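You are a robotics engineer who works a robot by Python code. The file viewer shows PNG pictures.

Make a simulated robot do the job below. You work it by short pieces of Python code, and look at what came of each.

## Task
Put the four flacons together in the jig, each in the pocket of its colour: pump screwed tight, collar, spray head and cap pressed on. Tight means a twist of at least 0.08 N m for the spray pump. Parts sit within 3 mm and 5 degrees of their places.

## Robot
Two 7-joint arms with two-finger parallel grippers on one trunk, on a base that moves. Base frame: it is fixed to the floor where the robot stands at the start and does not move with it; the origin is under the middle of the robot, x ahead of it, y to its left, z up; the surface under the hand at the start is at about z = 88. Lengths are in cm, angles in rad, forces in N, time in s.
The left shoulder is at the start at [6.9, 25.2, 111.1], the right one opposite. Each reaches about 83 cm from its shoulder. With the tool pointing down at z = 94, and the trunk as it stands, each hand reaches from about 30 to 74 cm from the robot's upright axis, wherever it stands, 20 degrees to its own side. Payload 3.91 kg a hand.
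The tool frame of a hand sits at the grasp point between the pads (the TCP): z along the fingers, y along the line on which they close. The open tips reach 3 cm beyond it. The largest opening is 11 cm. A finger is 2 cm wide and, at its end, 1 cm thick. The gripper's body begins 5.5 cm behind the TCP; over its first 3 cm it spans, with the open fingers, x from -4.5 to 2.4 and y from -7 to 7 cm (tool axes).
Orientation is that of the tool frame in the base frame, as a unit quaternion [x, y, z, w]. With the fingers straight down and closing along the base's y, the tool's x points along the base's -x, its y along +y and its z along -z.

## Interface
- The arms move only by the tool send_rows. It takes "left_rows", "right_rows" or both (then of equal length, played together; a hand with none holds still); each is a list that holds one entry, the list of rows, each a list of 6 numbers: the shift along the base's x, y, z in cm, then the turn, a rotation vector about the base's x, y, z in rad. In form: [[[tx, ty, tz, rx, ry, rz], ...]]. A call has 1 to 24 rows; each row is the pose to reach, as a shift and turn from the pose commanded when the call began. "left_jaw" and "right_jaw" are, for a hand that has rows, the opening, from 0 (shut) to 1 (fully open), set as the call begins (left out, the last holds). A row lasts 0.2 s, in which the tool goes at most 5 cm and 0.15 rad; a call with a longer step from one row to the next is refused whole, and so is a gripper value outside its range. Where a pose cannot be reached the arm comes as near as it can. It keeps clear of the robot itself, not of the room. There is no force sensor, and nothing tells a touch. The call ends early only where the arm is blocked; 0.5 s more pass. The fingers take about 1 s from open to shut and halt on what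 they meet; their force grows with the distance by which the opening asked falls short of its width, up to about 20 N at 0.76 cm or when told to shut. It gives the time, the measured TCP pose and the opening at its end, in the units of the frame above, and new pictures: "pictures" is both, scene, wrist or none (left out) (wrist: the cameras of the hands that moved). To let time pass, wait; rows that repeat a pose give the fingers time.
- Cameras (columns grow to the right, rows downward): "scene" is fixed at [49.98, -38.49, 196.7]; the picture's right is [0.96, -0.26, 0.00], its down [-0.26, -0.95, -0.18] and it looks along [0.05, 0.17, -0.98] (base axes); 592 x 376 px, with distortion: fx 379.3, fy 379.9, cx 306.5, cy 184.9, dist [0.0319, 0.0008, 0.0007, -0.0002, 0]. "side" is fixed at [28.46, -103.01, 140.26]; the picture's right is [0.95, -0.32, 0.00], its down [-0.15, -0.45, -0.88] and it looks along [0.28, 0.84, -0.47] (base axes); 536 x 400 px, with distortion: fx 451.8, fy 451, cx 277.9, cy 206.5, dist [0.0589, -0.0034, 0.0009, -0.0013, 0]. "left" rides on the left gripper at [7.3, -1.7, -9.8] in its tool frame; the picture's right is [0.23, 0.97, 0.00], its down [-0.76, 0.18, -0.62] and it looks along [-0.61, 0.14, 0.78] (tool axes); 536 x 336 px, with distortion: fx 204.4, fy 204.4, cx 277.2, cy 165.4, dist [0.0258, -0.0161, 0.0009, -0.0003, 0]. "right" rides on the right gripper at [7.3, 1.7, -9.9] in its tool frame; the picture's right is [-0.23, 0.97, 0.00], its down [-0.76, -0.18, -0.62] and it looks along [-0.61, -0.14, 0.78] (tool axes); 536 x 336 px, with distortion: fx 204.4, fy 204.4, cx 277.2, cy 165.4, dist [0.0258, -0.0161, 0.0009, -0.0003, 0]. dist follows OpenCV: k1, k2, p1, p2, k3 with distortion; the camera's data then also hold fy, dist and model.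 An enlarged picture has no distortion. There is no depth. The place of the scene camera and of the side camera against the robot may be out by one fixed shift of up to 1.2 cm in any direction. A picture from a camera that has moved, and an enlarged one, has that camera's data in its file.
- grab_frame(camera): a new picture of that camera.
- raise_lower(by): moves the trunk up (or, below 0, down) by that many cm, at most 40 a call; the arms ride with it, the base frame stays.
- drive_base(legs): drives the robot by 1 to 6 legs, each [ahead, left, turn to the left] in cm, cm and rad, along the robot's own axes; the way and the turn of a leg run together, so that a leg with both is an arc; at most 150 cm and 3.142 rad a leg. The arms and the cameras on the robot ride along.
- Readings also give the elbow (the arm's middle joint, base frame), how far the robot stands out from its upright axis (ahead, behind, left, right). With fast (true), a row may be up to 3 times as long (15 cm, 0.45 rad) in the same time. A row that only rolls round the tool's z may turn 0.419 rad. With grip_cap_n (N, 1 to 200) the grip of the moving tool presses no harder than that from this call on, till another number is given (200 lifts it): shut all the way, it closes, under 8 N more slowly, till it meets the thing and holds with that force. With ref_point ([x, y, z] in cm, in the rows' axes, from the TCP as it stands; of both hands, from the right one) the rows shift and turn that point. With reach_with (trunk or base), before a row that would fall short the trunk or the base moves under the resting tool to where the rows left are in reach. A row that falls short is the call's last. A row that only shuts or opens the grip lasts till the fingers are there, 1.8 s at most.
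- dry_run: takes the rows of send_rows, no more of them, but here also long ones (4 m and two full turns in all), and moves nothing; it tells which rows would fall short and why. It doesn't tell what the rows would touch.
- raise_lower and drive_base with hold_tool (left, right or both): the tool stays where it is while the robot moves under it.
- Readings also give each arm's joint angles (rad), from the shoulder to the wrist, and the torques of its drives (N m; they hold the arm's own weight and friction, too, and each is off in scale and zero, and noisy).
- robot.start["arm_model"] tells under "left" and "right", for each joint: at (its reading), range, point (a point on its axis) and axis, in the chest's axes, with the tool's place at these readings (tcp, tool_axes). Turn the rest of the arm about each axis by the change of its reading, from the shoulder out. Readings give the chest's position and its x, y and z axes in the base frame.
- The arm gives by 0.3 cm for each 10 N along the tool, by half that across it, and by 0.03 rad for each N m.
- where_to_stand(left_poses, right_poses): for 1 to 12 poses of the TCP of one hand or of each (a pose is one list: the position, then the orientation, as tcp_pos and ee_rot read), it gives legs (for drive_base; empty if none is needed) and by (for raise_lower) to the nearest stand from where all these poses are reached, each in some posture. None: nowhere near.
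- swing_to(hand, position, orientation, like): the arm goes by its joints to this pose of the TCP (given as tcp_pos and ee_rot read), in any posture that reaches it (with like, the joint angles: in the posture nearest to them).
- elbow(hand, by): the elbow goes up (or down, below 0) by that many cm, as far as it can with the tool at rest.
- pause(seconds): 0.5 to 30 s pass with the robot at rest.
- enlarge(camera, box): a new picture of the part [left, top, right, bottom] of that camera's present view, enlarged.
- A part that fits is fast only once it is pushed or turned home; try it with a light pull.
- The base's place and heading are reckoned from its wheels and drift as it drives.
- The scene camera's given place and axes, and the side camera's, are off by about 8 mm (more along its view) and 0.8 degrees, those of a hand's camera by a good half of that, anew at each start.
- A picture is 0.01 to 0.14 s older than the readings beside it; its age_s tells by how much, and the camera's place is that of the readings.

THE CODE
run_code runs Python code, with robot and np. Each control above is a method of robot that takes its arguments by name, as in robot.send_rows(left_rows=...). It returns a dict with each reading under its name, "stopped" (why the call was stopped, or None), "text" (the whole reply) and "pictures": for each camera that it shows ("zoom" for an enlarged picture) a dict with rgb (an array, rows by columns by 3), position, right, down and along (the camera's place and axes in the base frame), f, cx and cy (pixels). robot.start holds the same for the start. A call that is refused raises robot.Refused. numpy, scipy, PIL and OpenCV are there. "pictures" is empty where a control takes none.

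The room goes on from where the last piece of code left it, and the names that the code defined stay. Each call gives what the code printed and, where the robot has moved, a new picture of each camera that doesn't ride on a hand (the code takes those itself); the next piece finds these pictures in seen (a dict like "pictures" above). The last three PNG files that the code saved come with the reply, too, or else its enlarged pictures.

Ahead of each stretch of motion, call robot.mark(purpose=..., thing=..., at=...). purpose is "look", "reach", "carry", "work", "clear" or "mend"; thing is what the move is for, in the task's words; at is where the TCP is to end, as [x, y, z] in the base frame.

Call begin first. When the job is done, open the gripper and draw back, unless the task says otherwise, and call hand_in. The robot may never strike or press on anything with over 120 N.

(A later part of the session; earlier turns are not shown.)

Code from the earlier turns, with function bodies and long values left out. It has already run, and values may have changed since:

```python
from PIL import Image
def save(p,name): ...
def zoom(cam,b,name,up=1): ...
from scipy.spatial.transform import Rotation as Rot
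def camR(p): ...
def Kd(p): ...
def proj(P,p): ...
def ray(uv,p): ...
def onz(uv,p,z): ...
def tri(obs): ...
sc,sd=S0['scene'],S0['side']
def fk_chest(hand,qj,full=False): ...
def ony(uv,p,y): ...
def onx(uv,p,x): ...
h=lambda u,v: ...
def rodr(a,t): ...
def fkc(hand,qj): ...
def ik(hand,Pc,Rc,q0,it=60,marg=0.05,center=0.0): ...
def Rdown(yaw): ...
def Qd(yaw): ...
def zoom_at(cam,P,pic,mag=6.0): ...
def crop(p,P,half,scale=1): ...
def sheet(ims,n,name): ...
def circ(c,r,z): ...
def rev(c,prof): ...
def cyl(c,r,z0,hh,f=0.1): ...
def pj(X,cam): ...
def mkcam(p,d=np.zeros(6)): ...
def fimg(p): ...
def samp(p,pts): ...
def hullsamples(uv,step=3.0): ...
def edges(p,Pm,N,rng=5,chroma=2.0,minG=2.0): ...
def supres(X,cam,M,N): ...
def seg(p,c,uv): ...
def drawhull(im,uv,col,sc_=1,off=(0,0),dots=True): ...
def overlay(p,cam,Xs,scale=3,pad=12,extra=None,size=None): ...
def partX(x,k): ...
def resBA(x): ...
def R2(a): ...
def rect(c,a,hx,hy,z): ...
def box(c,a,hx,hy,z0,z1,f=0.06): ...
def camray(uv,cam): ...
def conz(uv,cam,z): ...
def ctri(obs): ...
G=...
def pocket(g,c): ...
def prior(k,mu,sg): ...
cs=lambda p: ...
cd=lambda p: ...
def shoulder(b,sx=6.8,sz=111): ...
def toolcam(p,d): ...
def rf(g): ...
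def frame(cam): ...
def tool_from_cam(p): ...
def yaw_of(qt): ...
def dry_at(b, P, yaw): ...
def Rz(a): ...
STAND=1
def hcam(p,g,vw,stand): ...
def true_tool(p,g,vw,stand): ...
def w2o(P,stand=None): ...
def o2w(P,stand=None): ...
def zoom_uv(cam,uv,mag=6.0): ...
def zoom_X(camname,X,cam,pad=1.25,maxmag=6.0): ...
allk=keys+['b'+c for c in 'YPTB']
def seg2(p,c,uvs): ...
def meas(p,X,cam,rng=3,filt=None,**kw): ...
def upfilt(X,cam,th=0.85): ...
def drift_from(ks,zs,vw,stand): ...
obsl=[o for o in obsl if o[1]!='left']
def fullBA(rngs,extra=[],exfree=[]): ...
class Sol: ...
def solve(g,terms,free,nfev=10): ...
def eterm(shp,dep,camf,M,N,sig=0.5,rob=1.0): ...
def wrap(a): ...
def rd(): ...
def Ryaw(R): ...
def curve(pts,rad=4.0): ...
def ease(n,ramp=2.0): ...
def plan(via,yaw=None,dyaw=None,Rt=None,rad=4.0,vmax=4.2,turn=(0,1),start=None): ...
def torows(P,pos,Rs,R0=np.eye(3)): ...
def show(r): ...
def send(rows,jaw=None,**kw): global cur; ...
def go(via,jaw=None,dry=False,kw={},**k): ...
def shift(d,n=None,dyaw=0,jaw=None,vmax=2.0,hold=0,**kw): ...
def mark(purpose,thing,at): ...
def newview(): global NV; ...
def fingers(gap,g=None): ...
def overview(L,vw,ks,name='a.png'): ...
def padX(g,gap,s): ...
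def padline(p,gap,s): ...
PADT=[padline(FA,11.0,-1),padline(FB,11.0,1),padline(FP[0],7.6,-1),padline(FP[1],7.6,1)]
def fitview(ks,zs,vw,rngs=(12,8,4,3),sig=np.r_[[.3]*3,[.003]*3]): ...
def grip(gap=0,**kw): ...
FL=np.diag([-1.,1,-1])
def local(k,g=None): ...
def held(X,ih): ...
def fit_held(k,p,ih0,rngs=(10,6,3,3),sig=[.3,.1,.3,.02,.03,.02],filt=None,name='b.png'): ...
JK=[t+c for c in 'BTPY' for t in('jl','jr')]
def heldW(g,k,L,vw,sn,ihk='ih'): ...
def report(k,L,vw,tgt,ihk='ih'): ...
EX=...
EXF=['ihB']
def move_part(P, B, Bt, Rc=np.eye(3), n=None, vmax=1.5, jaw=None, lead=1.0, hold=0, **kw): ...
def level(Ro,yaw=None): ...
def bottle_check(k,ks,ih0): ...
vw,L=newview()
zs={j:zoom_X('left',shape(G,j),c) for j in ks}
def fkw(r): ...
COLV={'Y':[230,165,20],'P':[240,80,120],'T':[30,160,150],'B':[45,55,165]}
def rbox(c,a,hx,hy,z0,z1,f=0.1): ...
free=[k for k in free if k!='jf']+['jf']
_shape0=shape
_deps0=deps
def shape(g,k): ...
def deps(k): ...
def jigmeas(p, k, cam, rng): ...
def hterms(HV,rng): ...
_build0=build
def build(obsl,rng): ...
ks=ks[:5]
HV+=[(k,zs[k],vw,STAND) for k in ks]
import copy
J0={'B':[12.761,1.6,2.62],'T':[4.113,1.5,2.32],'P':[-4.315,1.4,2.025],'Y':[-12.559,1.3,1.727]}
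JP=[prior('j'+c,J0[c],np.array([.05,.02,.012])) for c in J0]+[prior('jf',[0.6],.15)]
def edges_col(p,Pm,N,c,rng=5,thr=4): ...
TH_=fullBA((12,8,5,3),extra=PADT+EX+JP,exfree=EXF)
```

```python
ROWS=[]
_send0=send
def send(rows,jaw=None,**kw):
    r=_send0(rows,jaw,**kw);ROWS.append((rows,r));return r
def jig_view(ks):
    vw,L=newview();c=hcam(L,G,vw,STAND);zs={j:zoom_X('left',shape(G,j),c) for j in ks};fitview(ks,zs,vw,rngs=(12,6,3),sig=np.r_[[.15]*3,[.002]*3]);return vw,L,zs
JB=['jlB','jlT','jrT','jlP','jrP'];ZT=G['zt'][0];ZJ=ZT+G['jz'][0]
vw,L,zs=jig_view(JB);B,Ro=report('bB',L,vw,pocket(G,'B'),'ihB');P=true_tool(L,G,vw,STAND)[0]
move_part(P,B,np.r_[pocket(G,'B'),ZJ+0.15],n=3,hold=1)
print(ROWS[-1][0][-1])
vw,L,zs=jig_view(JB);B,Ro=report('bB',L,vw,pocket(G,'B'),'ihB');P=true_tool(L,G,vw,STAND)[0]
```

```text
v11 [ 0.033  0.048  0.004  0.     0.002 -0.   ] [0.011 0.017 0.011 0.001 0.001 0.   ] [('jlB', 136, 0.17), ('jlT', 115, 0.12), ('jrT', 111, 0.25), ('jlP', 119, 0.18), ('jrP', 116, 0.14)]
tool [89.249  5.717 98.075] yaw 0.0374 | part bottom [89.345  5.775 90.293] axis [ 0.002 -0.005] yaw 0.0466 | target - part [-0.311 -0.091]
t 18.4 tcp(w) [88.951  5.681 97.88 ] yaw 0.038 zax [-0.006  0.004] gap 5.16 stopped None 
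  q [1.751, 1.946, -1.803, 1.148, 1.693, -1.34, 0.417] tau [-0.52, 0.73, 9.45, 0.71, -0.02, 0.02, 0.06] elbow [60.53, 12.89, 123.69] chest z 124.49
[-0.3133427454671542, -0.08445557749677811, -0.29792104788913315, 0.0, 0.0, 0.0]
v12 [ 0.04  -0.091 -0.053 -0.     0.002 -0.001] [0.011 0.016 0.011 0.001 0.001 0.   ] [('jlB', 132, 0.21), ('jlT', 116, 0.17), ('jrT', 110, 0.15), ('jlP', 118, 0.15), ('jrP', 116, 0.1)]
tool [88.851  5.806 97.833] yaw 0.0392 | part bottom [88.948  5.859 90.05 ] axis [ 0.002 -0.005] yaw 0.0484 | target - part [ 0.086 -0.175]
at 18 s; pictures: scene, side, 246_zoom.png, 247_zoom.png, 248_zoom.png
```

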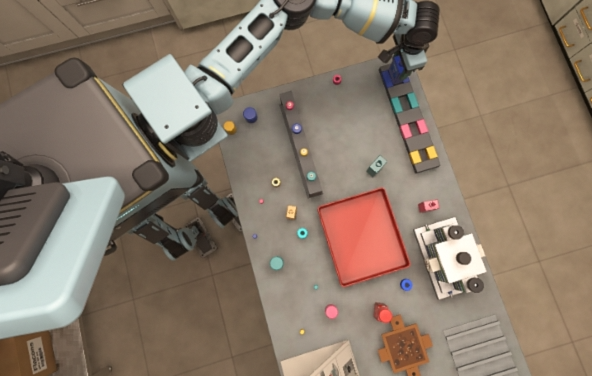

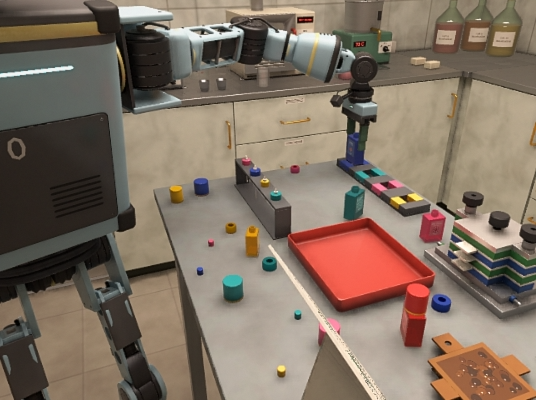

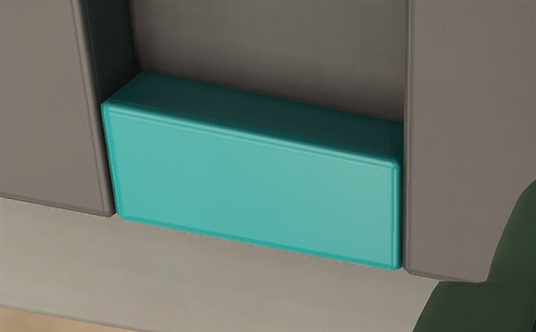

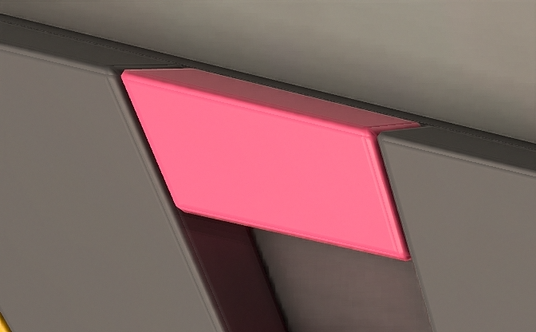

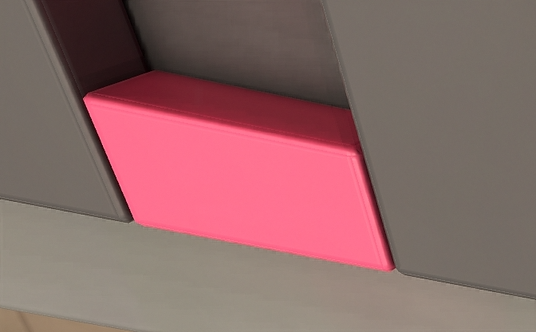

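```python
def blank(): Image.new('RGB',(8,8)).save('a.png')
move_part(P,B,np.r_[B[:2]+[0.04,-0.12],ZJ-0.55],n=4,lead=0.3)
vw,L,zs=jig_view(JB);B,Ro=report('bB',L,vw,pocket(G,'B'),'ihB');P=true_tool(L,G,vw,STAND)[0]
zh=zoom_X('left',held(local('bB'),G['ihB']),toolcam(L,G['c_left']));Xw=heldW(G,'bB',L,vw,STAND,'ihB');zsd=zoom_X('side',np.vstack([Xw,shape(G,'jlB'),shape(G,'jrB')]),mkcam(sd,G['c_side']),pad=1.1)
sheet([overlay(zh,toolcam(zh,G['c_left']),[held(local('bB'),G['ihB'])],size=500,pad=50),overlay(zsd,cd(zsd),[Xw],size=500,pad=40)],2,'b.png')
```

```text
t 19.5 tcp(w) [88.914  5.56  97.01 ] yaw 0.038 zax [-0.006  0.004] gap 5.16 stopped None 
  q [1.754, 1.937, -1.833, 1.14, 1.705, -1.318, 0.414] tau [-0.58, 0.55, 9.02, 0.31, -0.1, -0.2, 0.16] elbow [60.68, 12.65, 123.47] chest z 124.49
v13 [ 0.057 -0.07  -0.001 -0.     0.002  0.001] [0.01  0.016 0.01  0.001 0.001 0.   ] [('jlB', 138, 0.38), ('jlT', 115, 0.12), ('jrT', 110, 0.25), ('jlP', 118, 0.18), ('jrP', 116, 0.08)]
tool [88.915  5.688 97.052] yaw 0.0386 | part bottom [89.01   5.738 89.27 ] axis [ 0.002 -0.004] yaw 0.0478 | target - part [ 0.024 -0.055]
at 20 s; pictures: scene, side, b.png
```

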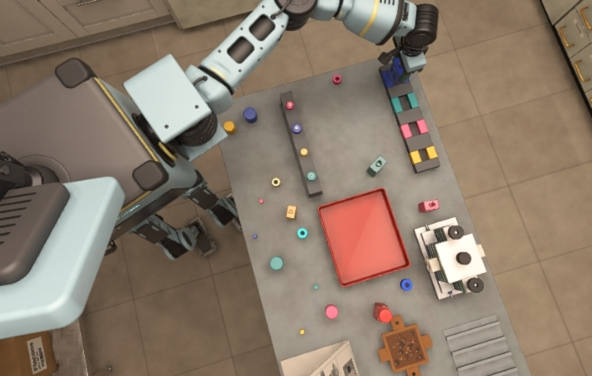

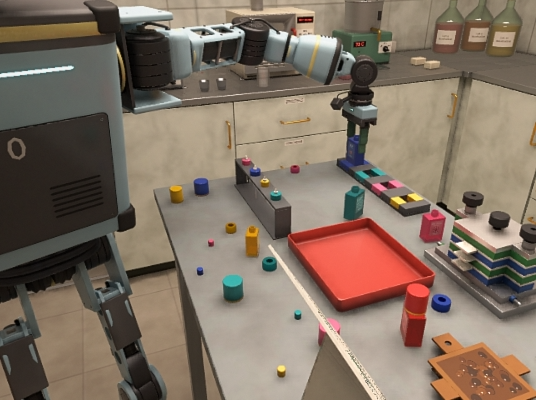

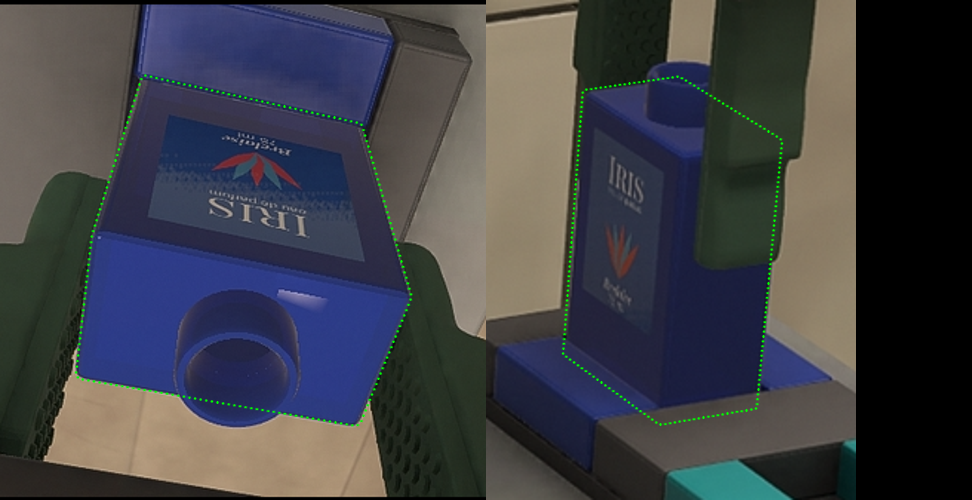

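```python
move_part(P,B,np.r_[B[:2],ZT+0.55],n=3)
vw,L,zs=jig_view(JB[1:]);B,Ro=report('bB',L,vw,pocket(G,'B'),'ihB');P=true_tool(L,G,vw,STAND)[0];print('floor?',B[2]-ZT)
zh=zoom_X('left',held(local('bB'),G['ihB']),toolcam(L,G['c_left']));Xw=heldW(G,'bB',L,vw,STAND,'ihB');zsd=zoom_X('side',np.vstack([Xw,shape(G,'jlB'),shape(G,'jrB')]),mkcam(sd,G['c_side']),pad=1.1)
sheet([overlay(zh,toolcam(zh,G['c_left']),[held(local('bB'),G['ihB'])],size=500,pad=50),overlay(zsd,cd(zsd),[Xw],size=500,pad=40)],2,'b.png')
```

```text
t 20.5 tcp(w) [88.972  5.661 96.07 ] yaw 0.038 zax [0.002 0.002] gap 5.16 stopped None 
  q [1.759, 1.932, -1.869, 1.134, 1.719, -1.285, 0.41] tau [-1.74, 1.16, 7.44, 0.39, -0.01, -0.41, 0.11] elbow [60.9, 12.61, 123.51] chest z 124.49
v14 [ 0.089 -0.034  0.006  0.     0.002 -0.001] [0.011 0.017 0.015 0.001 0.001 0.   ] [('jlT', 116, 0.15), ('jrT', 110, 0.18), ('jlP', 118, 0.15), ('jrP', 116, 0.09)]
tool [88.876  5.698 96.099] yaw 0.0387 | part bottom [89.007  5.734 88.317] axis [-0.002 -0.002] yaw 0.0479 | target - part [ 0.027 -0.05 ]
floor? 0.6337354134832651
at 21 s; pictures: scene, side, b.png
```

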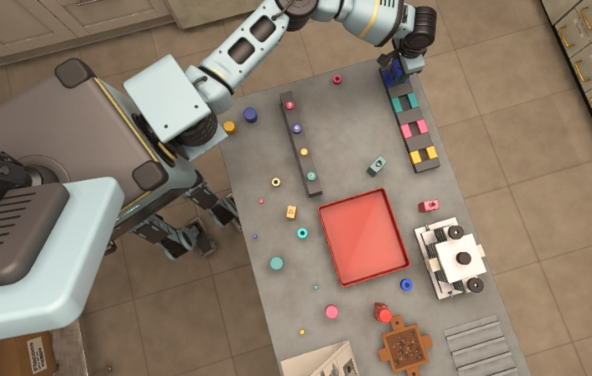

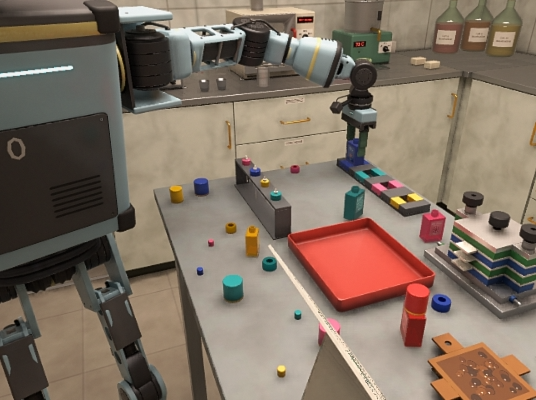

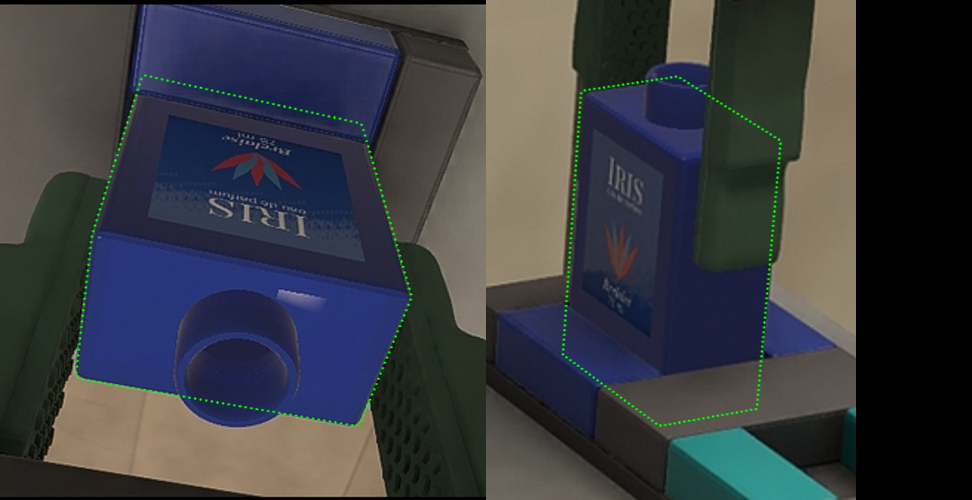

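```python
ZF=ZT+0.64
mark('clear','blue flacon',P+[0,0,6])
grip(7.0)
def btarget(c): return np.r_[G['b'+c][:2],ZT+G['db'+c][2]+0.6]
tb=btarget('T');mark('reach','teal flacon',tb);P,_=rd()
go([P+[0,0,7.5],tb+[0,0,9],tb+[0,0,4.8]],yaw=G['bT'][2],rad=[3,4],turn=(0.15,0.9))
def locate(k,others=[],name='b.png'):
    vw,L=newview();c=hcam(L,G,vw,STAND);ks=[k]+others;zs={j:zoom_X('left',shape(G,j),c,pad=1.35) for j in ks}
    fitview(ks,zs,vw,rngs=(16,10,5,3),sig=np.r_[[.3]*3,[.002]*3]);P,R=true_tool(L,G,vw,STAND)
    sheet([overlay(zs[j],hcam(zs[j],G,vw,STAND),[shape(G,j)],size=400,pad=25) for j in ks],3,name)
    print('tool',P,round(Ryaw(R),4),R[:2,2],'target-tool',G[k][:2]-P[:2]);return vw,L,zs,P,R
vw,L,zs,P,R=locate('bT');overview(L,vw,allk+JK)
```

```text
t 21.1 tcp(w) [88.78   5.747 96.02 ] yaw 0.038 zax [0.002 0.002] gap 6.96 stopped None 
  q [1.759, 1.936, -1.871, 1.143, 1.717, -1.279, 0.415] tau [-0.54, -0.05, 9.09, 0.41, 0.04, -0.13, 0.0] elbow [60.92, 12.49, 123.55] chest z 124.49
t 23.8 tcp(w) [ 75.702 -19.976  99.54 ] yaw -0.981 zax [-0.002  0.01 ] gap 6.96 stopped None 
  q [1.632, 1.723, -1.616, 1.798, 1.548, -1.389, 0.288] tau [3.59, 2.46, 10.34, 1.68, -0.03, -0.02, 0.08] elbow [64.59, 6.53, 124.47] chest z 124.65
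v15 [ 0.107  0.146 -0.513  0.002 -0.    -0.001] [0.03  0.032 0.043 0.002 0.002 0.002] [('bT', 156, 0.25)]
tool [ 75.741 -19.862  99.904] -0.9813 [-0.004  0.01 ] target-tool [-0.096  0.022]
at 24 s; pictures: scene, side, b.png, a.png
```

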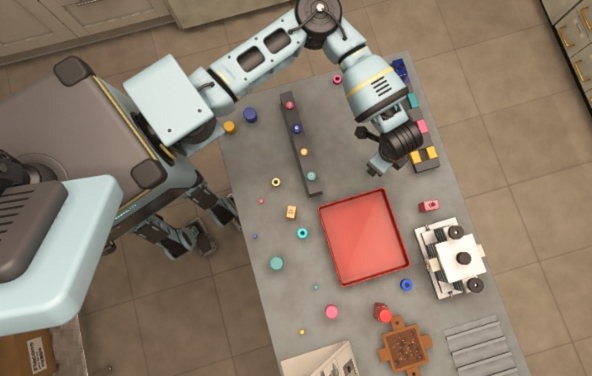

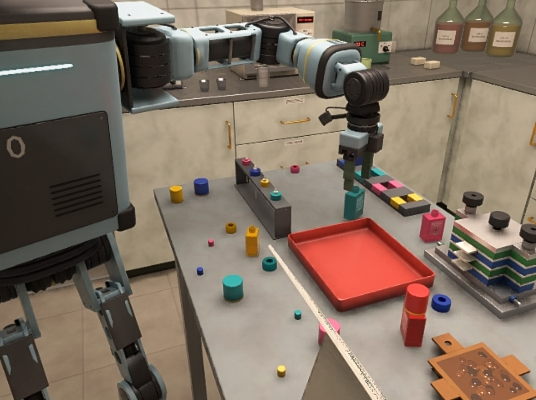

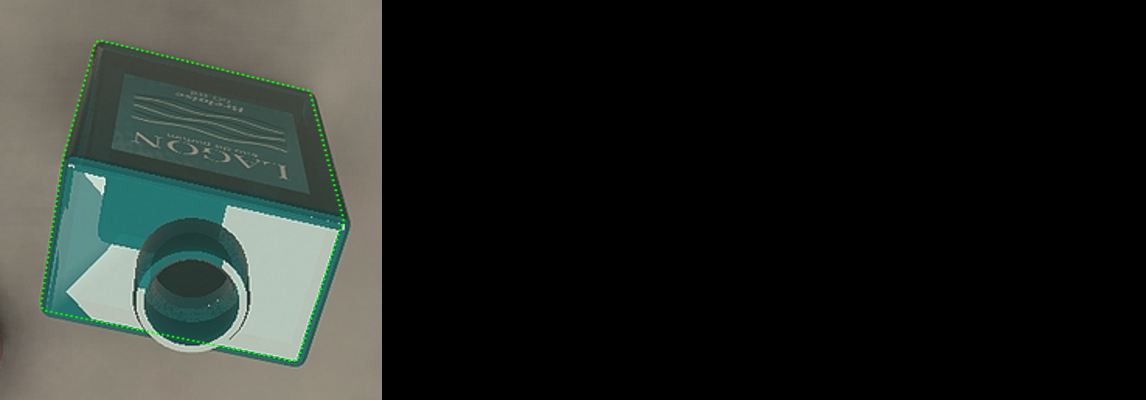

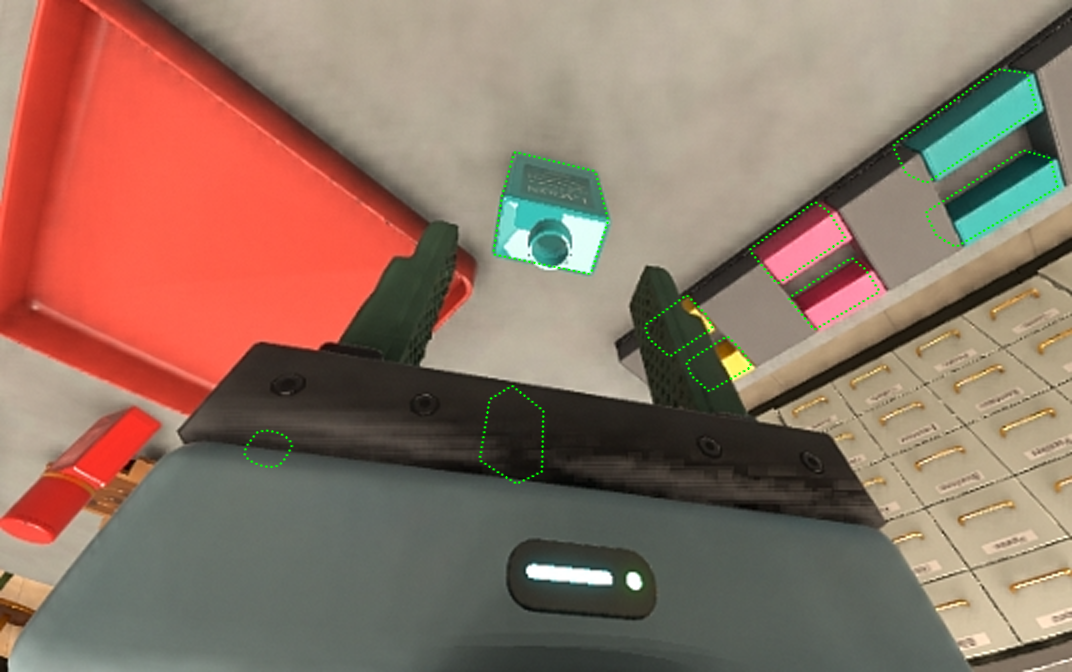

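```python
def edges_out(p,Pm,N,rng=5,frac=0.3,minG=5,chroma=2.0):
    s=np.arange(-rng-1,rng+1.01,0.25);T=np.c_[-N[:,1],N[:,0]]
    I=sum(samp(p,Pm[:,None]+N[:,None]*s[None,:,None]+T[:,None]*t) for t in (-1.2,0,1.2))/3
    Gd=(I[:,4:]-I[:,:-4]);s2=s[2:-2];Y=Gd.mean(-1,keepdims=True);g=np.sqrt(Y[...,0]**2+chroma**2*((Gd-Y)**2).mean(-1))
    pk=np.zeros_like(g,bool);pk[:,1:-1]=(g[:,1:-1]>=g[:,:-2])&(g[:,1:-1]>g[:,2:]);pk&=(g>np.maximum(minG,frac*g.max(1))[:,None])
    k=len(s2)-1-np.argmax(pk[:,::-1],1);M,ok=edges(p,Pm+N*(s2[k]-0.4)[:,None],N,2.0,chroma=chroma);return M,ok&pk.any(1)
def meas(p,X,cam,rng=3,filt=None,mode='max',col=None,**kw):
    Pm,N=hullsamples(pj(X,cam))
    M,ok=edges(p,Pm,N,rng,**kw) if mode=='max' else edges_out(p,Pm,N,rng,**kw) if mode=='out' else edges_col(p,Pm,N,col,rng,**kw)
    if filt is not None: ok&=filt(Pm,N)
    return M[ok],N[ok]
def hterms(HV,rng):
    T=[]
    for k,p,vw,sn in HV:
        camf=lambda g,p=p,vw=vw,sn=sn:hcam(p,g,vw,sn);X=shape(G,k)
        M,N=jigmeas(p,k,camf(G),rng) if k[0]=='j' else meas(p,X,camf(G),rng,upfilt(X,camf(G)) if k[0]=='p' else None,mode='out' if rng>3 else 'max')
        T.append(eterm(lambda g,k=k:shape(g,k),deps(k)+['c_left',vw,'w%d'%sn],camf,M,N));T[-1][0].M=M
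    return T
vw,L,zs,P,R=locate('bT',['jlT','jrT','jlP','jrP'])
HV+=[(k,zs[k],vw,STAND) for k in zs]
TH_=fullBA((5,3),extra=PADT+EX+JP,exfree=EXF);P,R=true_tool(L,G,vw,STAND);print(G['bT'],G['dbT'],P,Ryaw(R),R[:2,2],G['jf'])
sheet([overlay(zs[j],hcam(zs[j],G,vw,STAND),[shape(G,j)],size=400,pad=25) for j in zs],3,'b.png')
```

```text
v16 [ 0.026 -0.057 -0.152  0.     0.001 -0.001] [0.017 0.016 0.021 0.001 0.001 0.   ] [('bT', 196, 0.51), ('jlT', 97, 0.16), ('jrT', 96, 0.25), ('jlP', 99, 0.08), ('jrP', 98, 0.06)]
tool [ 75.76  -19.961  99.507] -0.9809 [-0.001  0.01 ] target-tool [-0.115  0.122]
815.0682215510445
c_scene [ 0.457 -0.991 -0.56  -0.012 -0.004 -0.021] [0.115 0.097 0.093 0.001 0.001 0.002]
c_side [ 0.368 -0.193 -0.19  -0.001 -0.001  0.005] [0.177 0.071 0.122 0.    0.001 0.001]
c_left [ 0.201  0.303 -0.952  0.002 -0.001  0.   ] [0.014 0.018 0.055 0.001 0.001 0.001]
pad [0.962 0.014] [0.012 0.017]
zt [87.676] [0.069]
zr [95.271] [0.065]
jig [89.638 -7.031  0.048] [0.098 0.11  0.002]
jz [2.162 3.613] [0.014 0.004]
v0 [-0.049 -0.085  0.071  0.001 -0.003 -0.   ] [0.058 0.054 0.049 0.001 0.001 0.001]
v1 [ 0.032 -0.036  0.071  0.002 -0.001 -0.   ] [0.058 0.057 0.051 0.001 0.001 0.001]
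v16 [ 0.009 -0.047 -0.111  0.     0.002 -0.   ] [0.041 0.039 0.038 0.001 0.001 0.001]
v2 [ 0.058  0.074  0.002  0.    -0.002  0.002] [0.048 0.047 0.043 0.001 0.001 0.001]
v3 [-0.055  0.057  0.062 -0.    -0.001  0.   ] [0.043 0.041 0.037 0.001 0.001 0.001]
v4 [-0.028 -0.045 -0.073  0.     0.     0.001] [0.043 0.041 0.039 0.001 0.001 0.001]
v5 [-0.063  0.013 -0.021 -0.003  0.001 -0.001] [0.049 0.042 0.042 0.001 0.001 0.001]
v8 [ 0.013  0.049  0.03   0.     0.002 -0.   ] [0.049 0.042 0.042 0.001 0.001 0.001]
w1 [0.041 1.148 0.023] [0.086 0.089 0.001]
[ 75.657 -19.821  -0.98 ] [1.369 2.282 6.563] [ 75.768 -19.956  99.481] -0.9802490771095519 [-0.001  0.01 ] [0.743]
at 24 s; pictures: b.png
```

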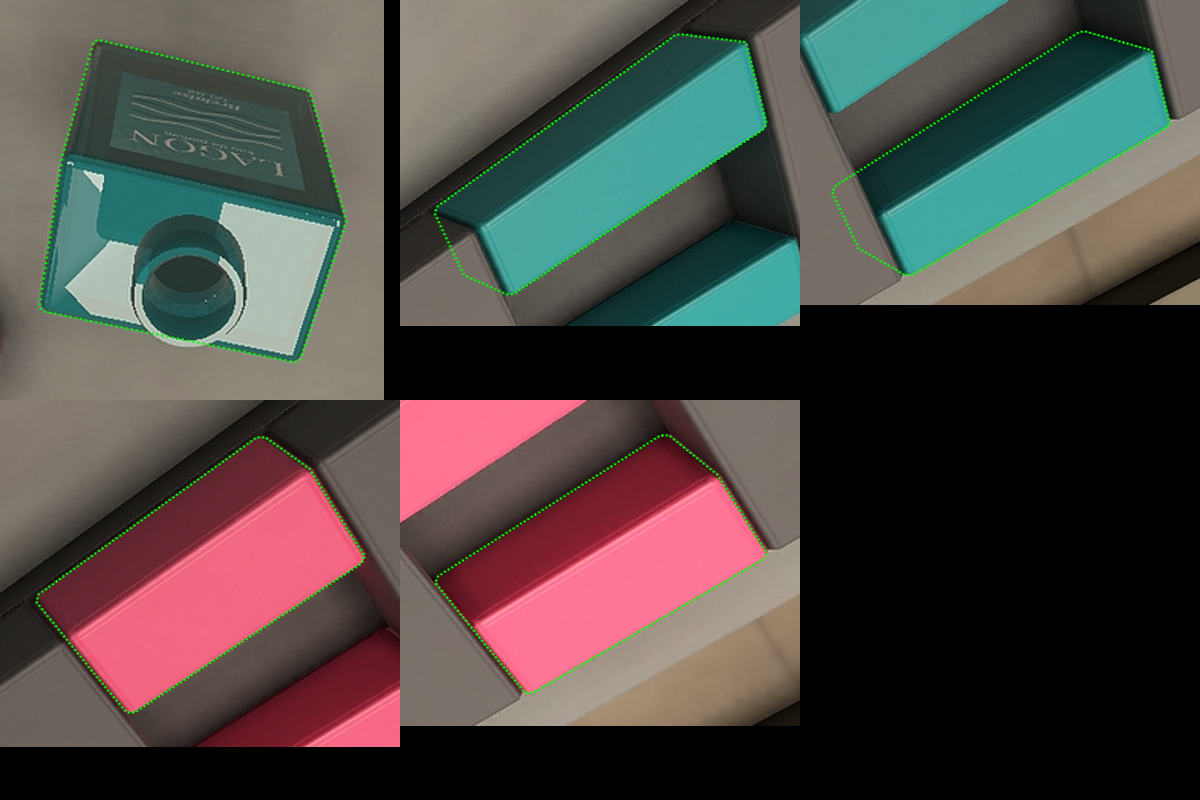

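```python
def descend(P,R,Pt,yaw=None,gain=0.6,**k):
    y0=Ryaw(R);dy=0 if yaw is None else wrap(yaw-y0)
    tilt=Rot.from_matrix(Rdown(y0)@R.T).as_rotvec()*gain
    return move_part(P,P,Pt,Rz(dy)@Rot.from_rotvec(tilt).as_matrix(),**{'vmax':2.0,'lead':0.6,**k})
def fit_held(k,p,ih0,rngs=(12,7,4,3),sig=[.3,.06,.05,.006,.008,.02],filt=None,modes=None):
    G['ih']=np.array(ih0,float);cam=toolcam(p,G['c_left']);X=local(k)
    for i,rng in enumerate(rngs):
        M,N=meas(p,held(X,G['ih']),cam,rng,filt,mode=modes[i] if modes else ('out' if rng>3 else 'max'),col=k[-1]);t=eterm(lambda g:held(X,g['ih']),['ih'],lambda g:cam,M,N)
        s,sv=solve(G,[t,prior('ih',ih0,np.array(sig))],['ih'],6)
    print('in hand',G['ih'],sv['ih'],len(M),round(np.median(abs(t[0](G)/t[0].rob)),2))
    return overlay(p,cam,[held(X,G['ih'])],size=500,pad=25,extra=M)
def ih_guess(P,R,B,yaw=None):
    Ro=Rz(Ryaw(R) if yaw is None else yaw);return np.r_[R.T@(np.array(B)-P),Rot.from_matrix(FL@R.T@Ro).as_rotvec()]
ZT=G['zt'][0];ZJ=ZT+G['jz'][0];ZF=ZT+0.64
descend(P,R,btarget('T'),G['bT'][2]);grip()
def after_grip(k,ks,zb):
    vw,L=newview()
    if ks:
        c=hcam(L,G,vw,STAND);zs={j:zoom_X('left',shape(G,j),c,pad=1.35) for j in ks};fitview(ks,zs,vw,rngs=(12,6,3),sig=np.r_[[.1]*3,[.002]*3])
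    P,R=true_tool(L,G,vw,STAND);ih0=ih_guess(P,R,np.r_[G[k][:2],zb]);print('guess',ih0);ih0[1]=0.01;ih0[3]=0
    zh=zoom_X('left',held(local(k),ih0),toolcam(L,G['c_left']),pad=1.3);return fit_held(k,zh,ih0),zh
im,zh=after_grip('bT',['jlT','jrT','jlP'],ZT);im.save('b.png')
```

```text
t 25.0 tcp(w) [ 75.509 -19.763  94.92 ] yaw -0.981 zax [-0.004 -0.003] gap 6.96 stopped None 
  q [1.557, 1.696, -1.689, 1.773, 1.534, -1.236, 0.293] tau [4.32, 3.73, 10.27, 1.88, -0.1, -0.05, 0.04] elbow [64.69, 5.58, 124.29] chest z 124.65
t 26.1 tcp(w) [ 75.558 -19.752  94.92 ] yaw -0.981 zax [-0.004 -0.003] gap 4.57 stopped None 
  q [1.555, 1.696, -1.688, 1.772, 1.534, -1.236, 0.291] tau [3.56, 3.13, 10.17, 1.02, 0.02, -0.03, 0.07] elbow [64.69, 5.58, 124.29] chest z 124.65
v17 [-0.032  0.017 -0.004  0.     0.003  0.002] [0.024 0.036 0.044 0.001 0.002 0.001] [('jlT', 46, 0.27), ('jrT', 24, 0.65), ('jlP', 116, 0.27)]
guess [-0.064  0.06   7.12   0.001 -0.003 -0.   ]
in hand [-0.038  0.023  7.131  0.002 -0.007  0.   ] [0.02  0.016 0.026 0.003 0.005 0.004] 183 0.22
at 26 s; pictures: scene, side, b.png
```

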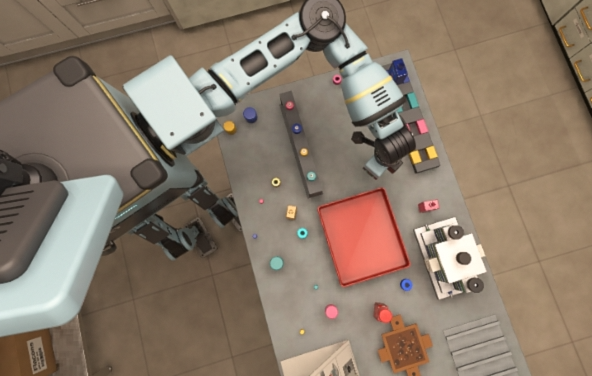

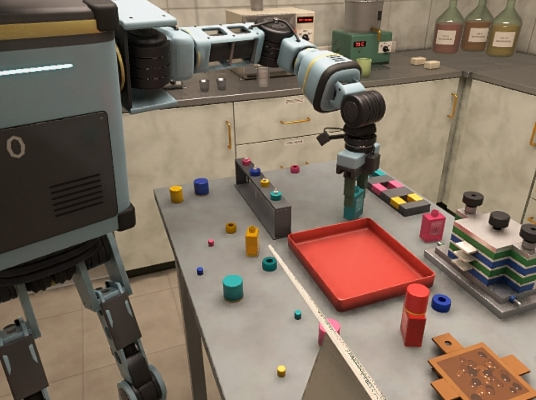

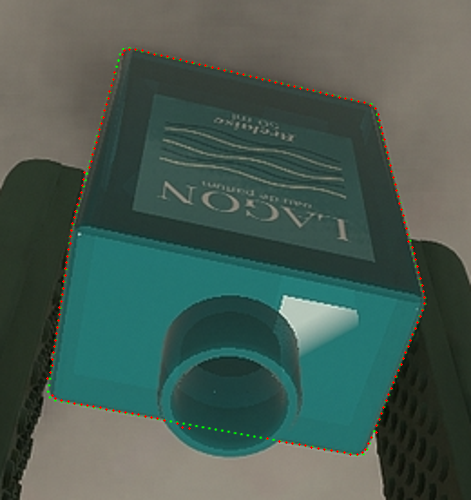

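```python
def tcp_for(Bw,yaw,ih=None):
    ih=G['ih'] if ih is None else ih;return np.array(Bw)-Rdown(yaw)@ih[:3]
def ease(n,ramp=2.0,ramp2=None):
    t=(np.arange(n)+.5);r2=ramp if ramp2 is None else ramp2;v=np.minimum(1,np.minimum(t/ramp+.1,((n-t)/r2)**(1 if ramp2 is None else 1.5)+.03));return np.cumsum(v)/v.sum()
def plan(via,yaw=None,dyaw=None,Rt=None,rad=4.0,vmax=4.5,turn=(0,1),start=None,gain=0.5,r2=3.5):
    P,R=rd() if start is None else start
    C_,S=curve([P]+list(via),rad);y0=Ryaw(R)
    if dyaw is None: dyaw=0 if yaw is None else wrap(yaw-y0)
    Rg=Rdown(y0+dyaw) if Rt is None else Rt
    tilt=Rot.from_matrix((Rz(-dyaw)@Rg)@R.T).as_rotvec()
    if np.linalg.norm(tilt)<0.03: tilt*=gain
    for n in range(2,80):
        e=ease(n,2.0,r2);pos=np.c_[[np.interp(e*S[-1],S,C_[:,k]) for k in range(3)]].T
        u=np.clip((e-turn[0])/(turn[1]-turn[0]),0,1);du=np.diff(np.r_[0,u]).max()
        if np.linalg.norm(np.diff(np.vstack([P,pos]),axis=0),axis=1).max()<=vmax and du*np.hypot(dyaw,np.linalg.norm(tilt))<=0.147: break
    Rs=[Rz(dyaw*a)@Rot.from_rotvec(tilt*a).as_matrix() for a in u]
    return P,pos,Rs
yj=G['jig'][2];jb=tcp_for(np.r_[pocket(G,'T'),ZJ+0.6],yj)
mark('carry','teal flacon',jb-[0,0,2.1]);P,_=rd()
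go([P+[0,0,6],jb+[0,0,3.5],jb],yaw=yj,rad=[3.5,2.5],turn=(0.05,0.9))
def bottle_look(c,ks):
    k='b'+c;vw,L,zs=jig_view(ks);B,Ro=report(k,L,vw,pocket(G,c));P=true_tool(L,G,vw,STAND)[0];print('above floor',B[2]-ZF,'above rim',B[2]-ZJ)
    zh=zoom_X('left',held(local(k),G['ih']),toolcam(L,G['c_left']));Xw=heldW(G,k,L,vw,STAND);JJ=[shape(G,'jl'+c),shape(G,'jr'+c)];zsd=zoom_X('side',np.vstack([Xw]+JJ),mkcam(sd,G['c_side']),pad=1.1)
    sheet([overlay(zh,toolcam(zh,G['c_left']),[held(local(k),G['ih'])],size=500,pad=50),overlay(zsd,cd(zsd),[Xw]+JJ,size=500,pad=20)],2,'b.png');return P,B,Ro
P,B,Ro=bottle_look('T',['jlT','jlP','jrP','jlY','jrY'])
```

```text
t 29.0 tcp(w) [89.573 -3.02  97.61 ] yaw 0.049 zax [-0.002  0.002] gap 4.57 stopped None 
  q [1.665, 1.791, -1.777, 1.176, 1.71, -1.304, 0.606] tau [1.41, 1.37, 9.22, -0.35, 0.07, 0.04, 0.05] elbow [63.14, 9.0, 124.3] chest z 125.0
v18 [ 0.043 -0.147  0.036 -0.003 -0.002 -0.   ] [0.012 0.017 0.011 0.001 0.001 0.   ] [('jlT', 143, 0.47), ('jlP', 117, 0.13), ('jrP', 112, 0.2), ('jlY', 120, 0.2), ('jrY', 117, 0.18)]
tool [89.518 -3.066 97.536] yaw 0.0498 | part bottom [89.548 -3.041 90.405] axis [-0.006 -0.002] yaw 0.05 | target - part [-0.108  0.111]
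above floor 2.0885056393274084 above rim 0.5669983012287219
at 29 s; pictures: scene, side, b.png
```

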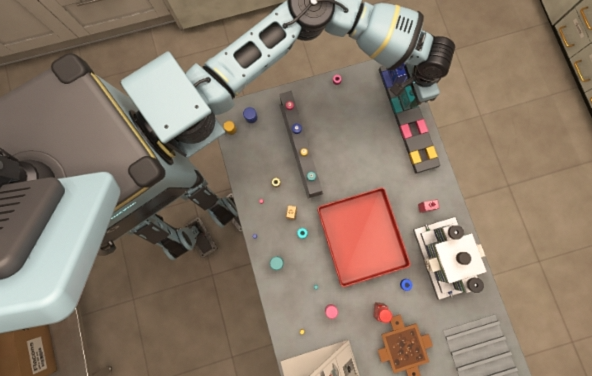

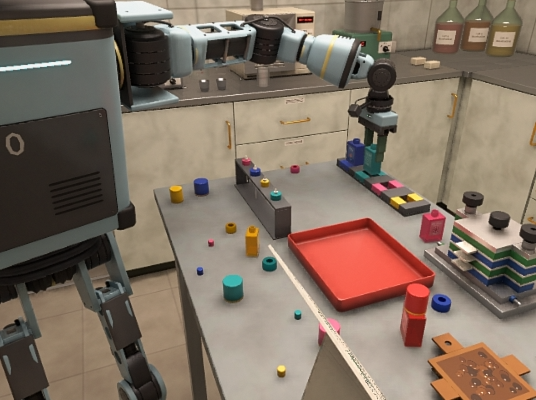

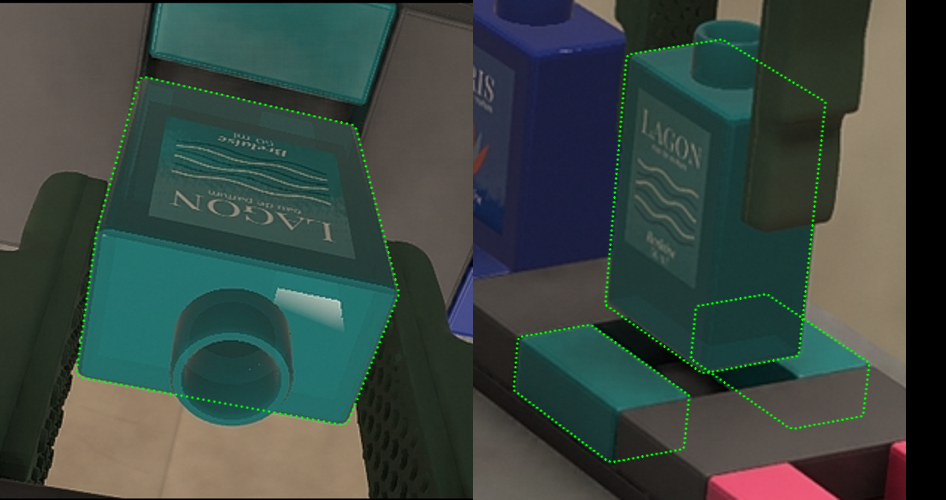

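```python
def seat_bottle(c,ks,P,B,Ro):
    move_part(P,B,np.r_[pocket(G,c),ZJ-0.5],n=5,lead=0.3)
    P,B,Ro=bottle_look(c,ks)
    assert B[2]<ZJ-0.35 and np.abs(B[:2]-pocket(G,c)).max()<0.2,'check'
    move_part(P,B,np.r_[B[:2],ZF-0.08],n=3)
    return bottle_look(c,ks)
P,B,Ro=seat_bottle('T',['jlP','jrP','jlY','jrY'],P,B,Ro)
```

```text
t 30.3 tcp(w) [89.39  -2.894 96.4  ] yaw 0.047 zax [-0.002 -0.   ] gap 4.57 stopped None 
  q [1.655, 1.785, -1.812, 1.173, 1.733, -1.264, 0.599] tau [1.39, 1.48, 8.73, -0.18, -0.01, -0.23, 0.07] elbow [63.12, 8.99, 124.21] chest z 125.0
v19 [ 0.081 -0.112 -0.145 -0.002  0.002 -0.   ] [0.011 0.019 0.014 0.001 0.001 0.   ] [('jlP', 117, 0.16), ('jrP', 111, 0.09), ('jlY', 120, 0.15), ('jrY', 117, 0.1)]
tool [89.367 -2.891 96.385] yaw 0.0494 | part bottom [89.393 -2.863 89.254] axis [-0.005 -0.002] yaw 0.0495 | target - part [ 0.047 -0.068]
above floor 0.9381032268872502 above rim -0.5834041112114363
t 31.4 tcp(w) [89.449 -2.873 95.47 ] yaw 0.049 zax [0.002 0.   ] gap 4.57 stopped None 
  q [1.667, 1.796, -1.815, 1.187, 1.737, -1.246, 0.6] tau [0.73, 1.98, 8.02, 0.01, 0.17, -0.44, 0.09] elbow [63.42, 8.63, 123.82] chest z 124.57
v20 [ 0.084 -0.057 -0.1   -0.001 -0.    -0.   ] [0.01  0.018 0.014 0.001 0.001 0.   ] [('jlP', 118, 0.23), ('jrP', 111, 0.05), ('jlY', 120, 0.13), ('jrY', 118, 0.12)]
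tool [89.344 -2.902 95.496] yaw 0.0502 | part bottom [89.393 -2.879 88.365] axis [-0.009 -0.002] yaw 0.0504 | target - part [ 0.047 -0.052]
above floor 0.04892822717172862 above rim -1.472579110926958
at 31 s; pictures: scene, side, b.png
```

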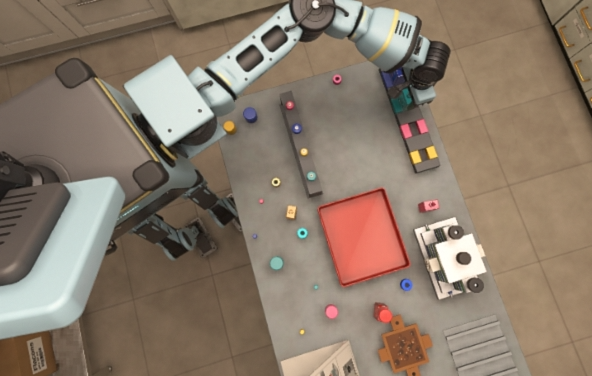

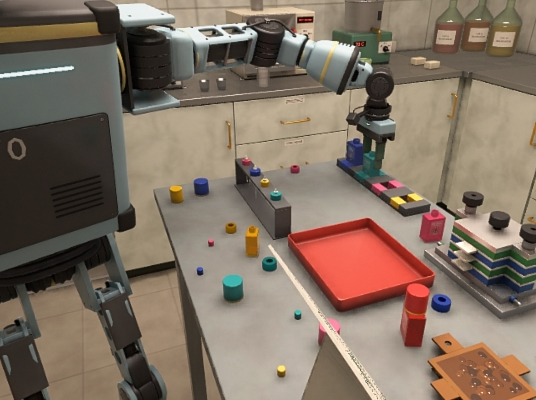

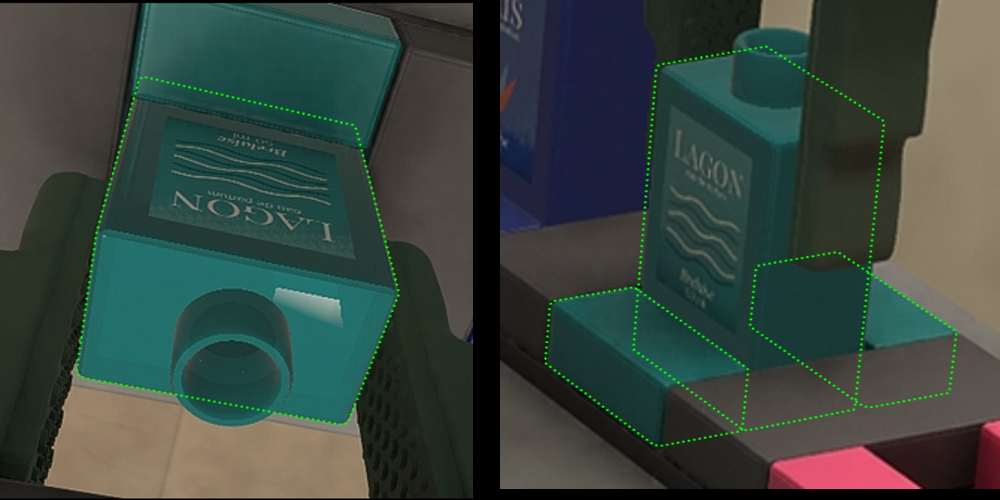

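```python
ZF=ZT+0.67
mark('clear','teal flacon',P+[0,0,6]);grip(6.4)
tb=btarget('P');mark('reach','pink flacon',tb);P,_=rd();yb=G['bP'][2]-np.pi
go([P+[0,0,7],tb+[0,1,9],tb+[0,0,4.8]],yaw=yb,rad=[3,4],turn=(0.1,0.85))
vw,L,zs,P,R=locate('bP');overview(L,vw,allk+JK)
```

```text
t 32.0 tcp(w) [89.429 -2.864 95.45 ] yaw 0.049 zax [0.002 0.   ] gap 6.4 stopped None 
  q [1.665, 1.796, -1.817, 1.183, 1.74, -1.244, 0.599] tau [1.26, 2.26, 9.18, -0.18, -0.02, -0.11, 0.05] elbow [63.42, 8.63, 123.82] chest z 124.57
t 36.1 tcp(w) [ 86.918 -34.189  98.64 ] yaw -1.640 zax [-0.007  0.002] gap 6.4 stopped None 
  q [1.627, 1.133, -1.562, 0.892, 1.604, -1.438, -0.691] tau [10.58, 1.92, 7.81, 0.92, 0.03, -0.03, 0.16] elbow [66.54, -12.39, 121.44] chest z 124.67
v21 [ 0.206 -0.237  0.027  0.003  0.001  0.002] [0.033 0.034 0.039 0.002 0.002 0.001] [('bP', 178, 0.46)]
tool [ 86.92  -34.212  98.627] -1.6394 [-0.003  0.005] target-tool [-0.085 -0.076]
at 36 s; pictures: scene, side, b.png, a.png
```

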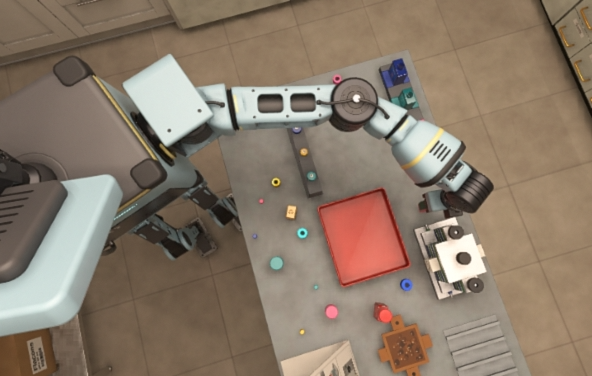

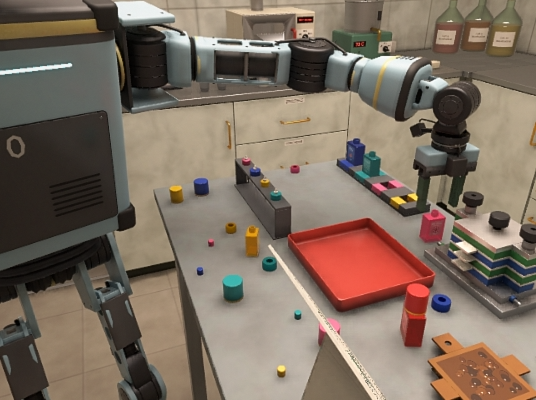

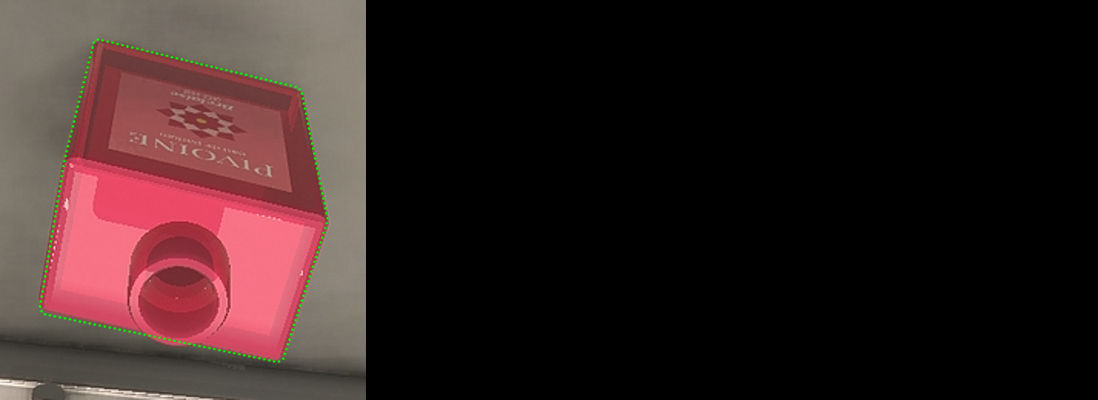

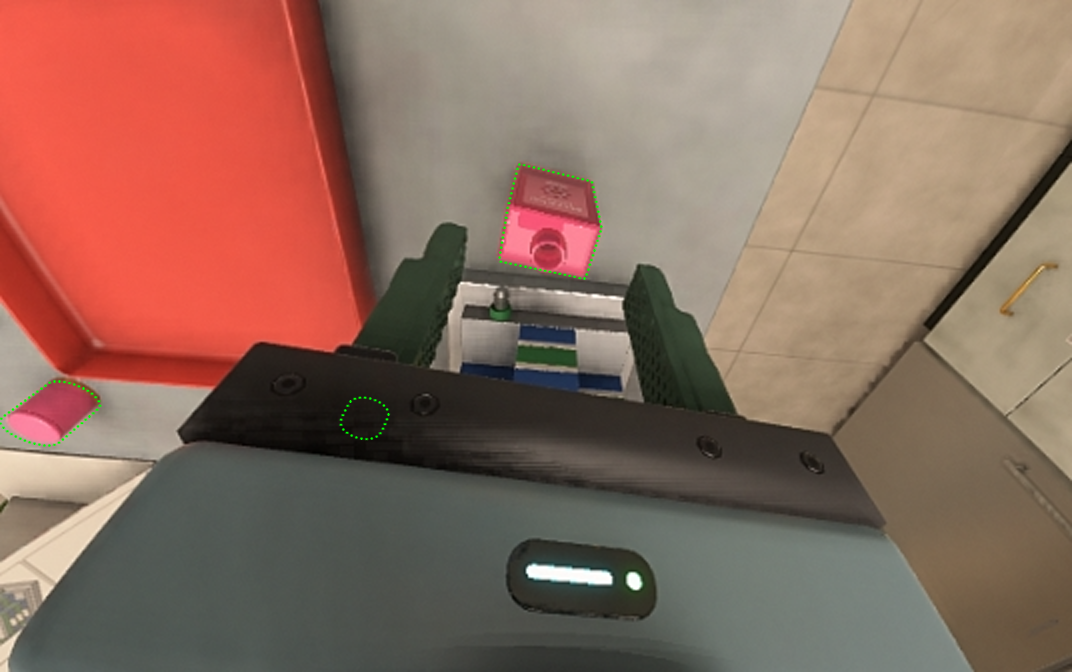

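```python
T=hterms([('bP',zs['bP'],vw,STAND)],3);solve(G,T+[prior(vw,np.zeros(6),np.r_[[.15]*3,[.002]*3]),prior('bP',G['bP'],np.array([.1,.1,.03])),prior('dbP',G['dbP'],np.array([.02,.02,.04]))],[vw,'bP','dbP']);P,R=true_tool(L,G,vw,STAND);print(G['bP'],G['dbP'],P)
descend(P,R,btarget('P'),G['bP'][2]-np.pi);grip()
im,zh=after_grip('bP',[],ZT);im.save('b.png')
```

```text
[ 86.778 -34.373   1.506] [1.272 1.986 5.77 ] [ 86.865 -34.242  98.72 ]
t 37.4 tcp(w) [ 86.765 -34.462  94.27 ] yaw -1.640 zax [ 0.004 -0.002] gap 6.4 stopped None 
  q [1.529, 1.101, -1.552, 0.85, 1.62, -1.342, -0.703] tau [10.19, 2.9, 7.18, 0.62, -0.07, 0.02, -0.01] elbow [66.18, -13.38, 120.05] chest z 124.68
t 37.9 tcp(w) [ 86.765 -34.482  94.26 ] yaw -1.640 zax [ 0.004 -0.002] gap 3.98 stopped None 
  q [1.529, 1.1, -1.552, 0.85, 1.618, -1.342, -0.703] tau [10.44, 3.11, 7.76, 0.91, 0.01, -0.1, 0.05] elbow [66.18, -13.38, 120.05] chest z 124.67
guess [ 0.035  0.083  6.59  -0.003  0.    -0.   ]
in hand [ 0.044  0.033  6.579  0.001 -0.004  0.02 ] [0.027 0.01  0.036 0.002 0.004 0.006] 192 0.53
at 38 s; pictures: scene, side, b.png
```

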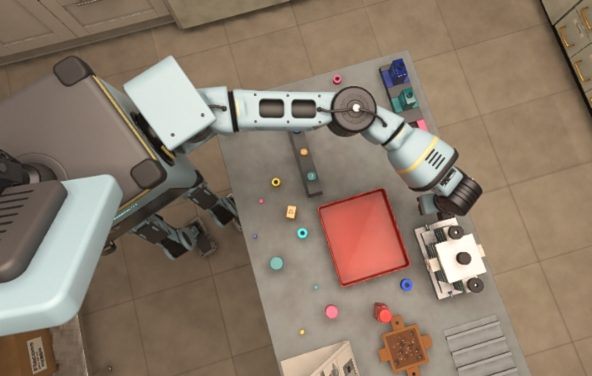

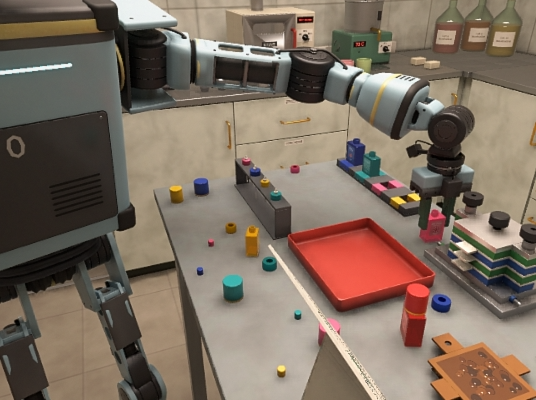

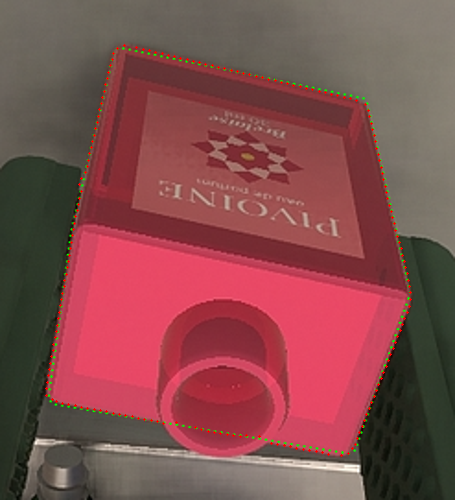

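```python
im=fit_held('bP',zh,[0.035,0.015,6.59,0,0,0],sig=[.2,.03,.05,.004,.005,.003],rngs=(8,5,4),modes=['out','out','out']);im.save('c.png')
yj=G['jig'][2];jb=tcp_for(np.r_[pocket(G,'P'),ZJ+0.6],yj)
mark('carry','pink flacon',jb-[0,0,2.1]);P,_=rd()
go([P+[0,0.5,6.5],jb+[0,0,3.5],jb],yaw=yj,rad=[3.5,2.5],turn=(0.15,0.9))
P,B,Ro=bottle_look('P',['jlP','jlY','jrY','jlT'])
```

```text
in hand [ 0.052  0.013  6.562 -0.002 -0.002 -0.001] [0.013 0.009 0.022 0.002 0.002 0.003] 188 0.33
t 41.9 tcp(w) [ 89.955 -11.504  96.98 ] yaw 0.051 zax [ 0.    -0.002] gap 3.97 stopped None 
  q [1.492, 1.634, -1.602, 1.15, 1.721, -1.292, 0.737] tau [3.6, 4.56, 9.59, 0.38, -0.11, 0.02, 0.05] elbow [65.32, 3.99, 123.65] chest z 124.68
v23 [-0.005 -0.078  0.094 -0.004 -0.001 -0.001] [0.016 0.023 0.008 0.001 0.001 0.   ] [('jlP', 146, 0.27), ('jlY', 119, 0.19), ('jrY', 113, 0.33), ('jlT', 114, 0.17)]
tool [ 89.857 -11.48   96.852] yaw 0.0514 | part bottom [ 89.819 -11.481  90.29 ] axis [-0.004  0.003] yaw 0.0505 | target - part [0.027 0.136]
above floor 1.9436557707136188 above rim 0.4521484326149334
at 42 s; pictures: scene, side, c.png, b.png
```

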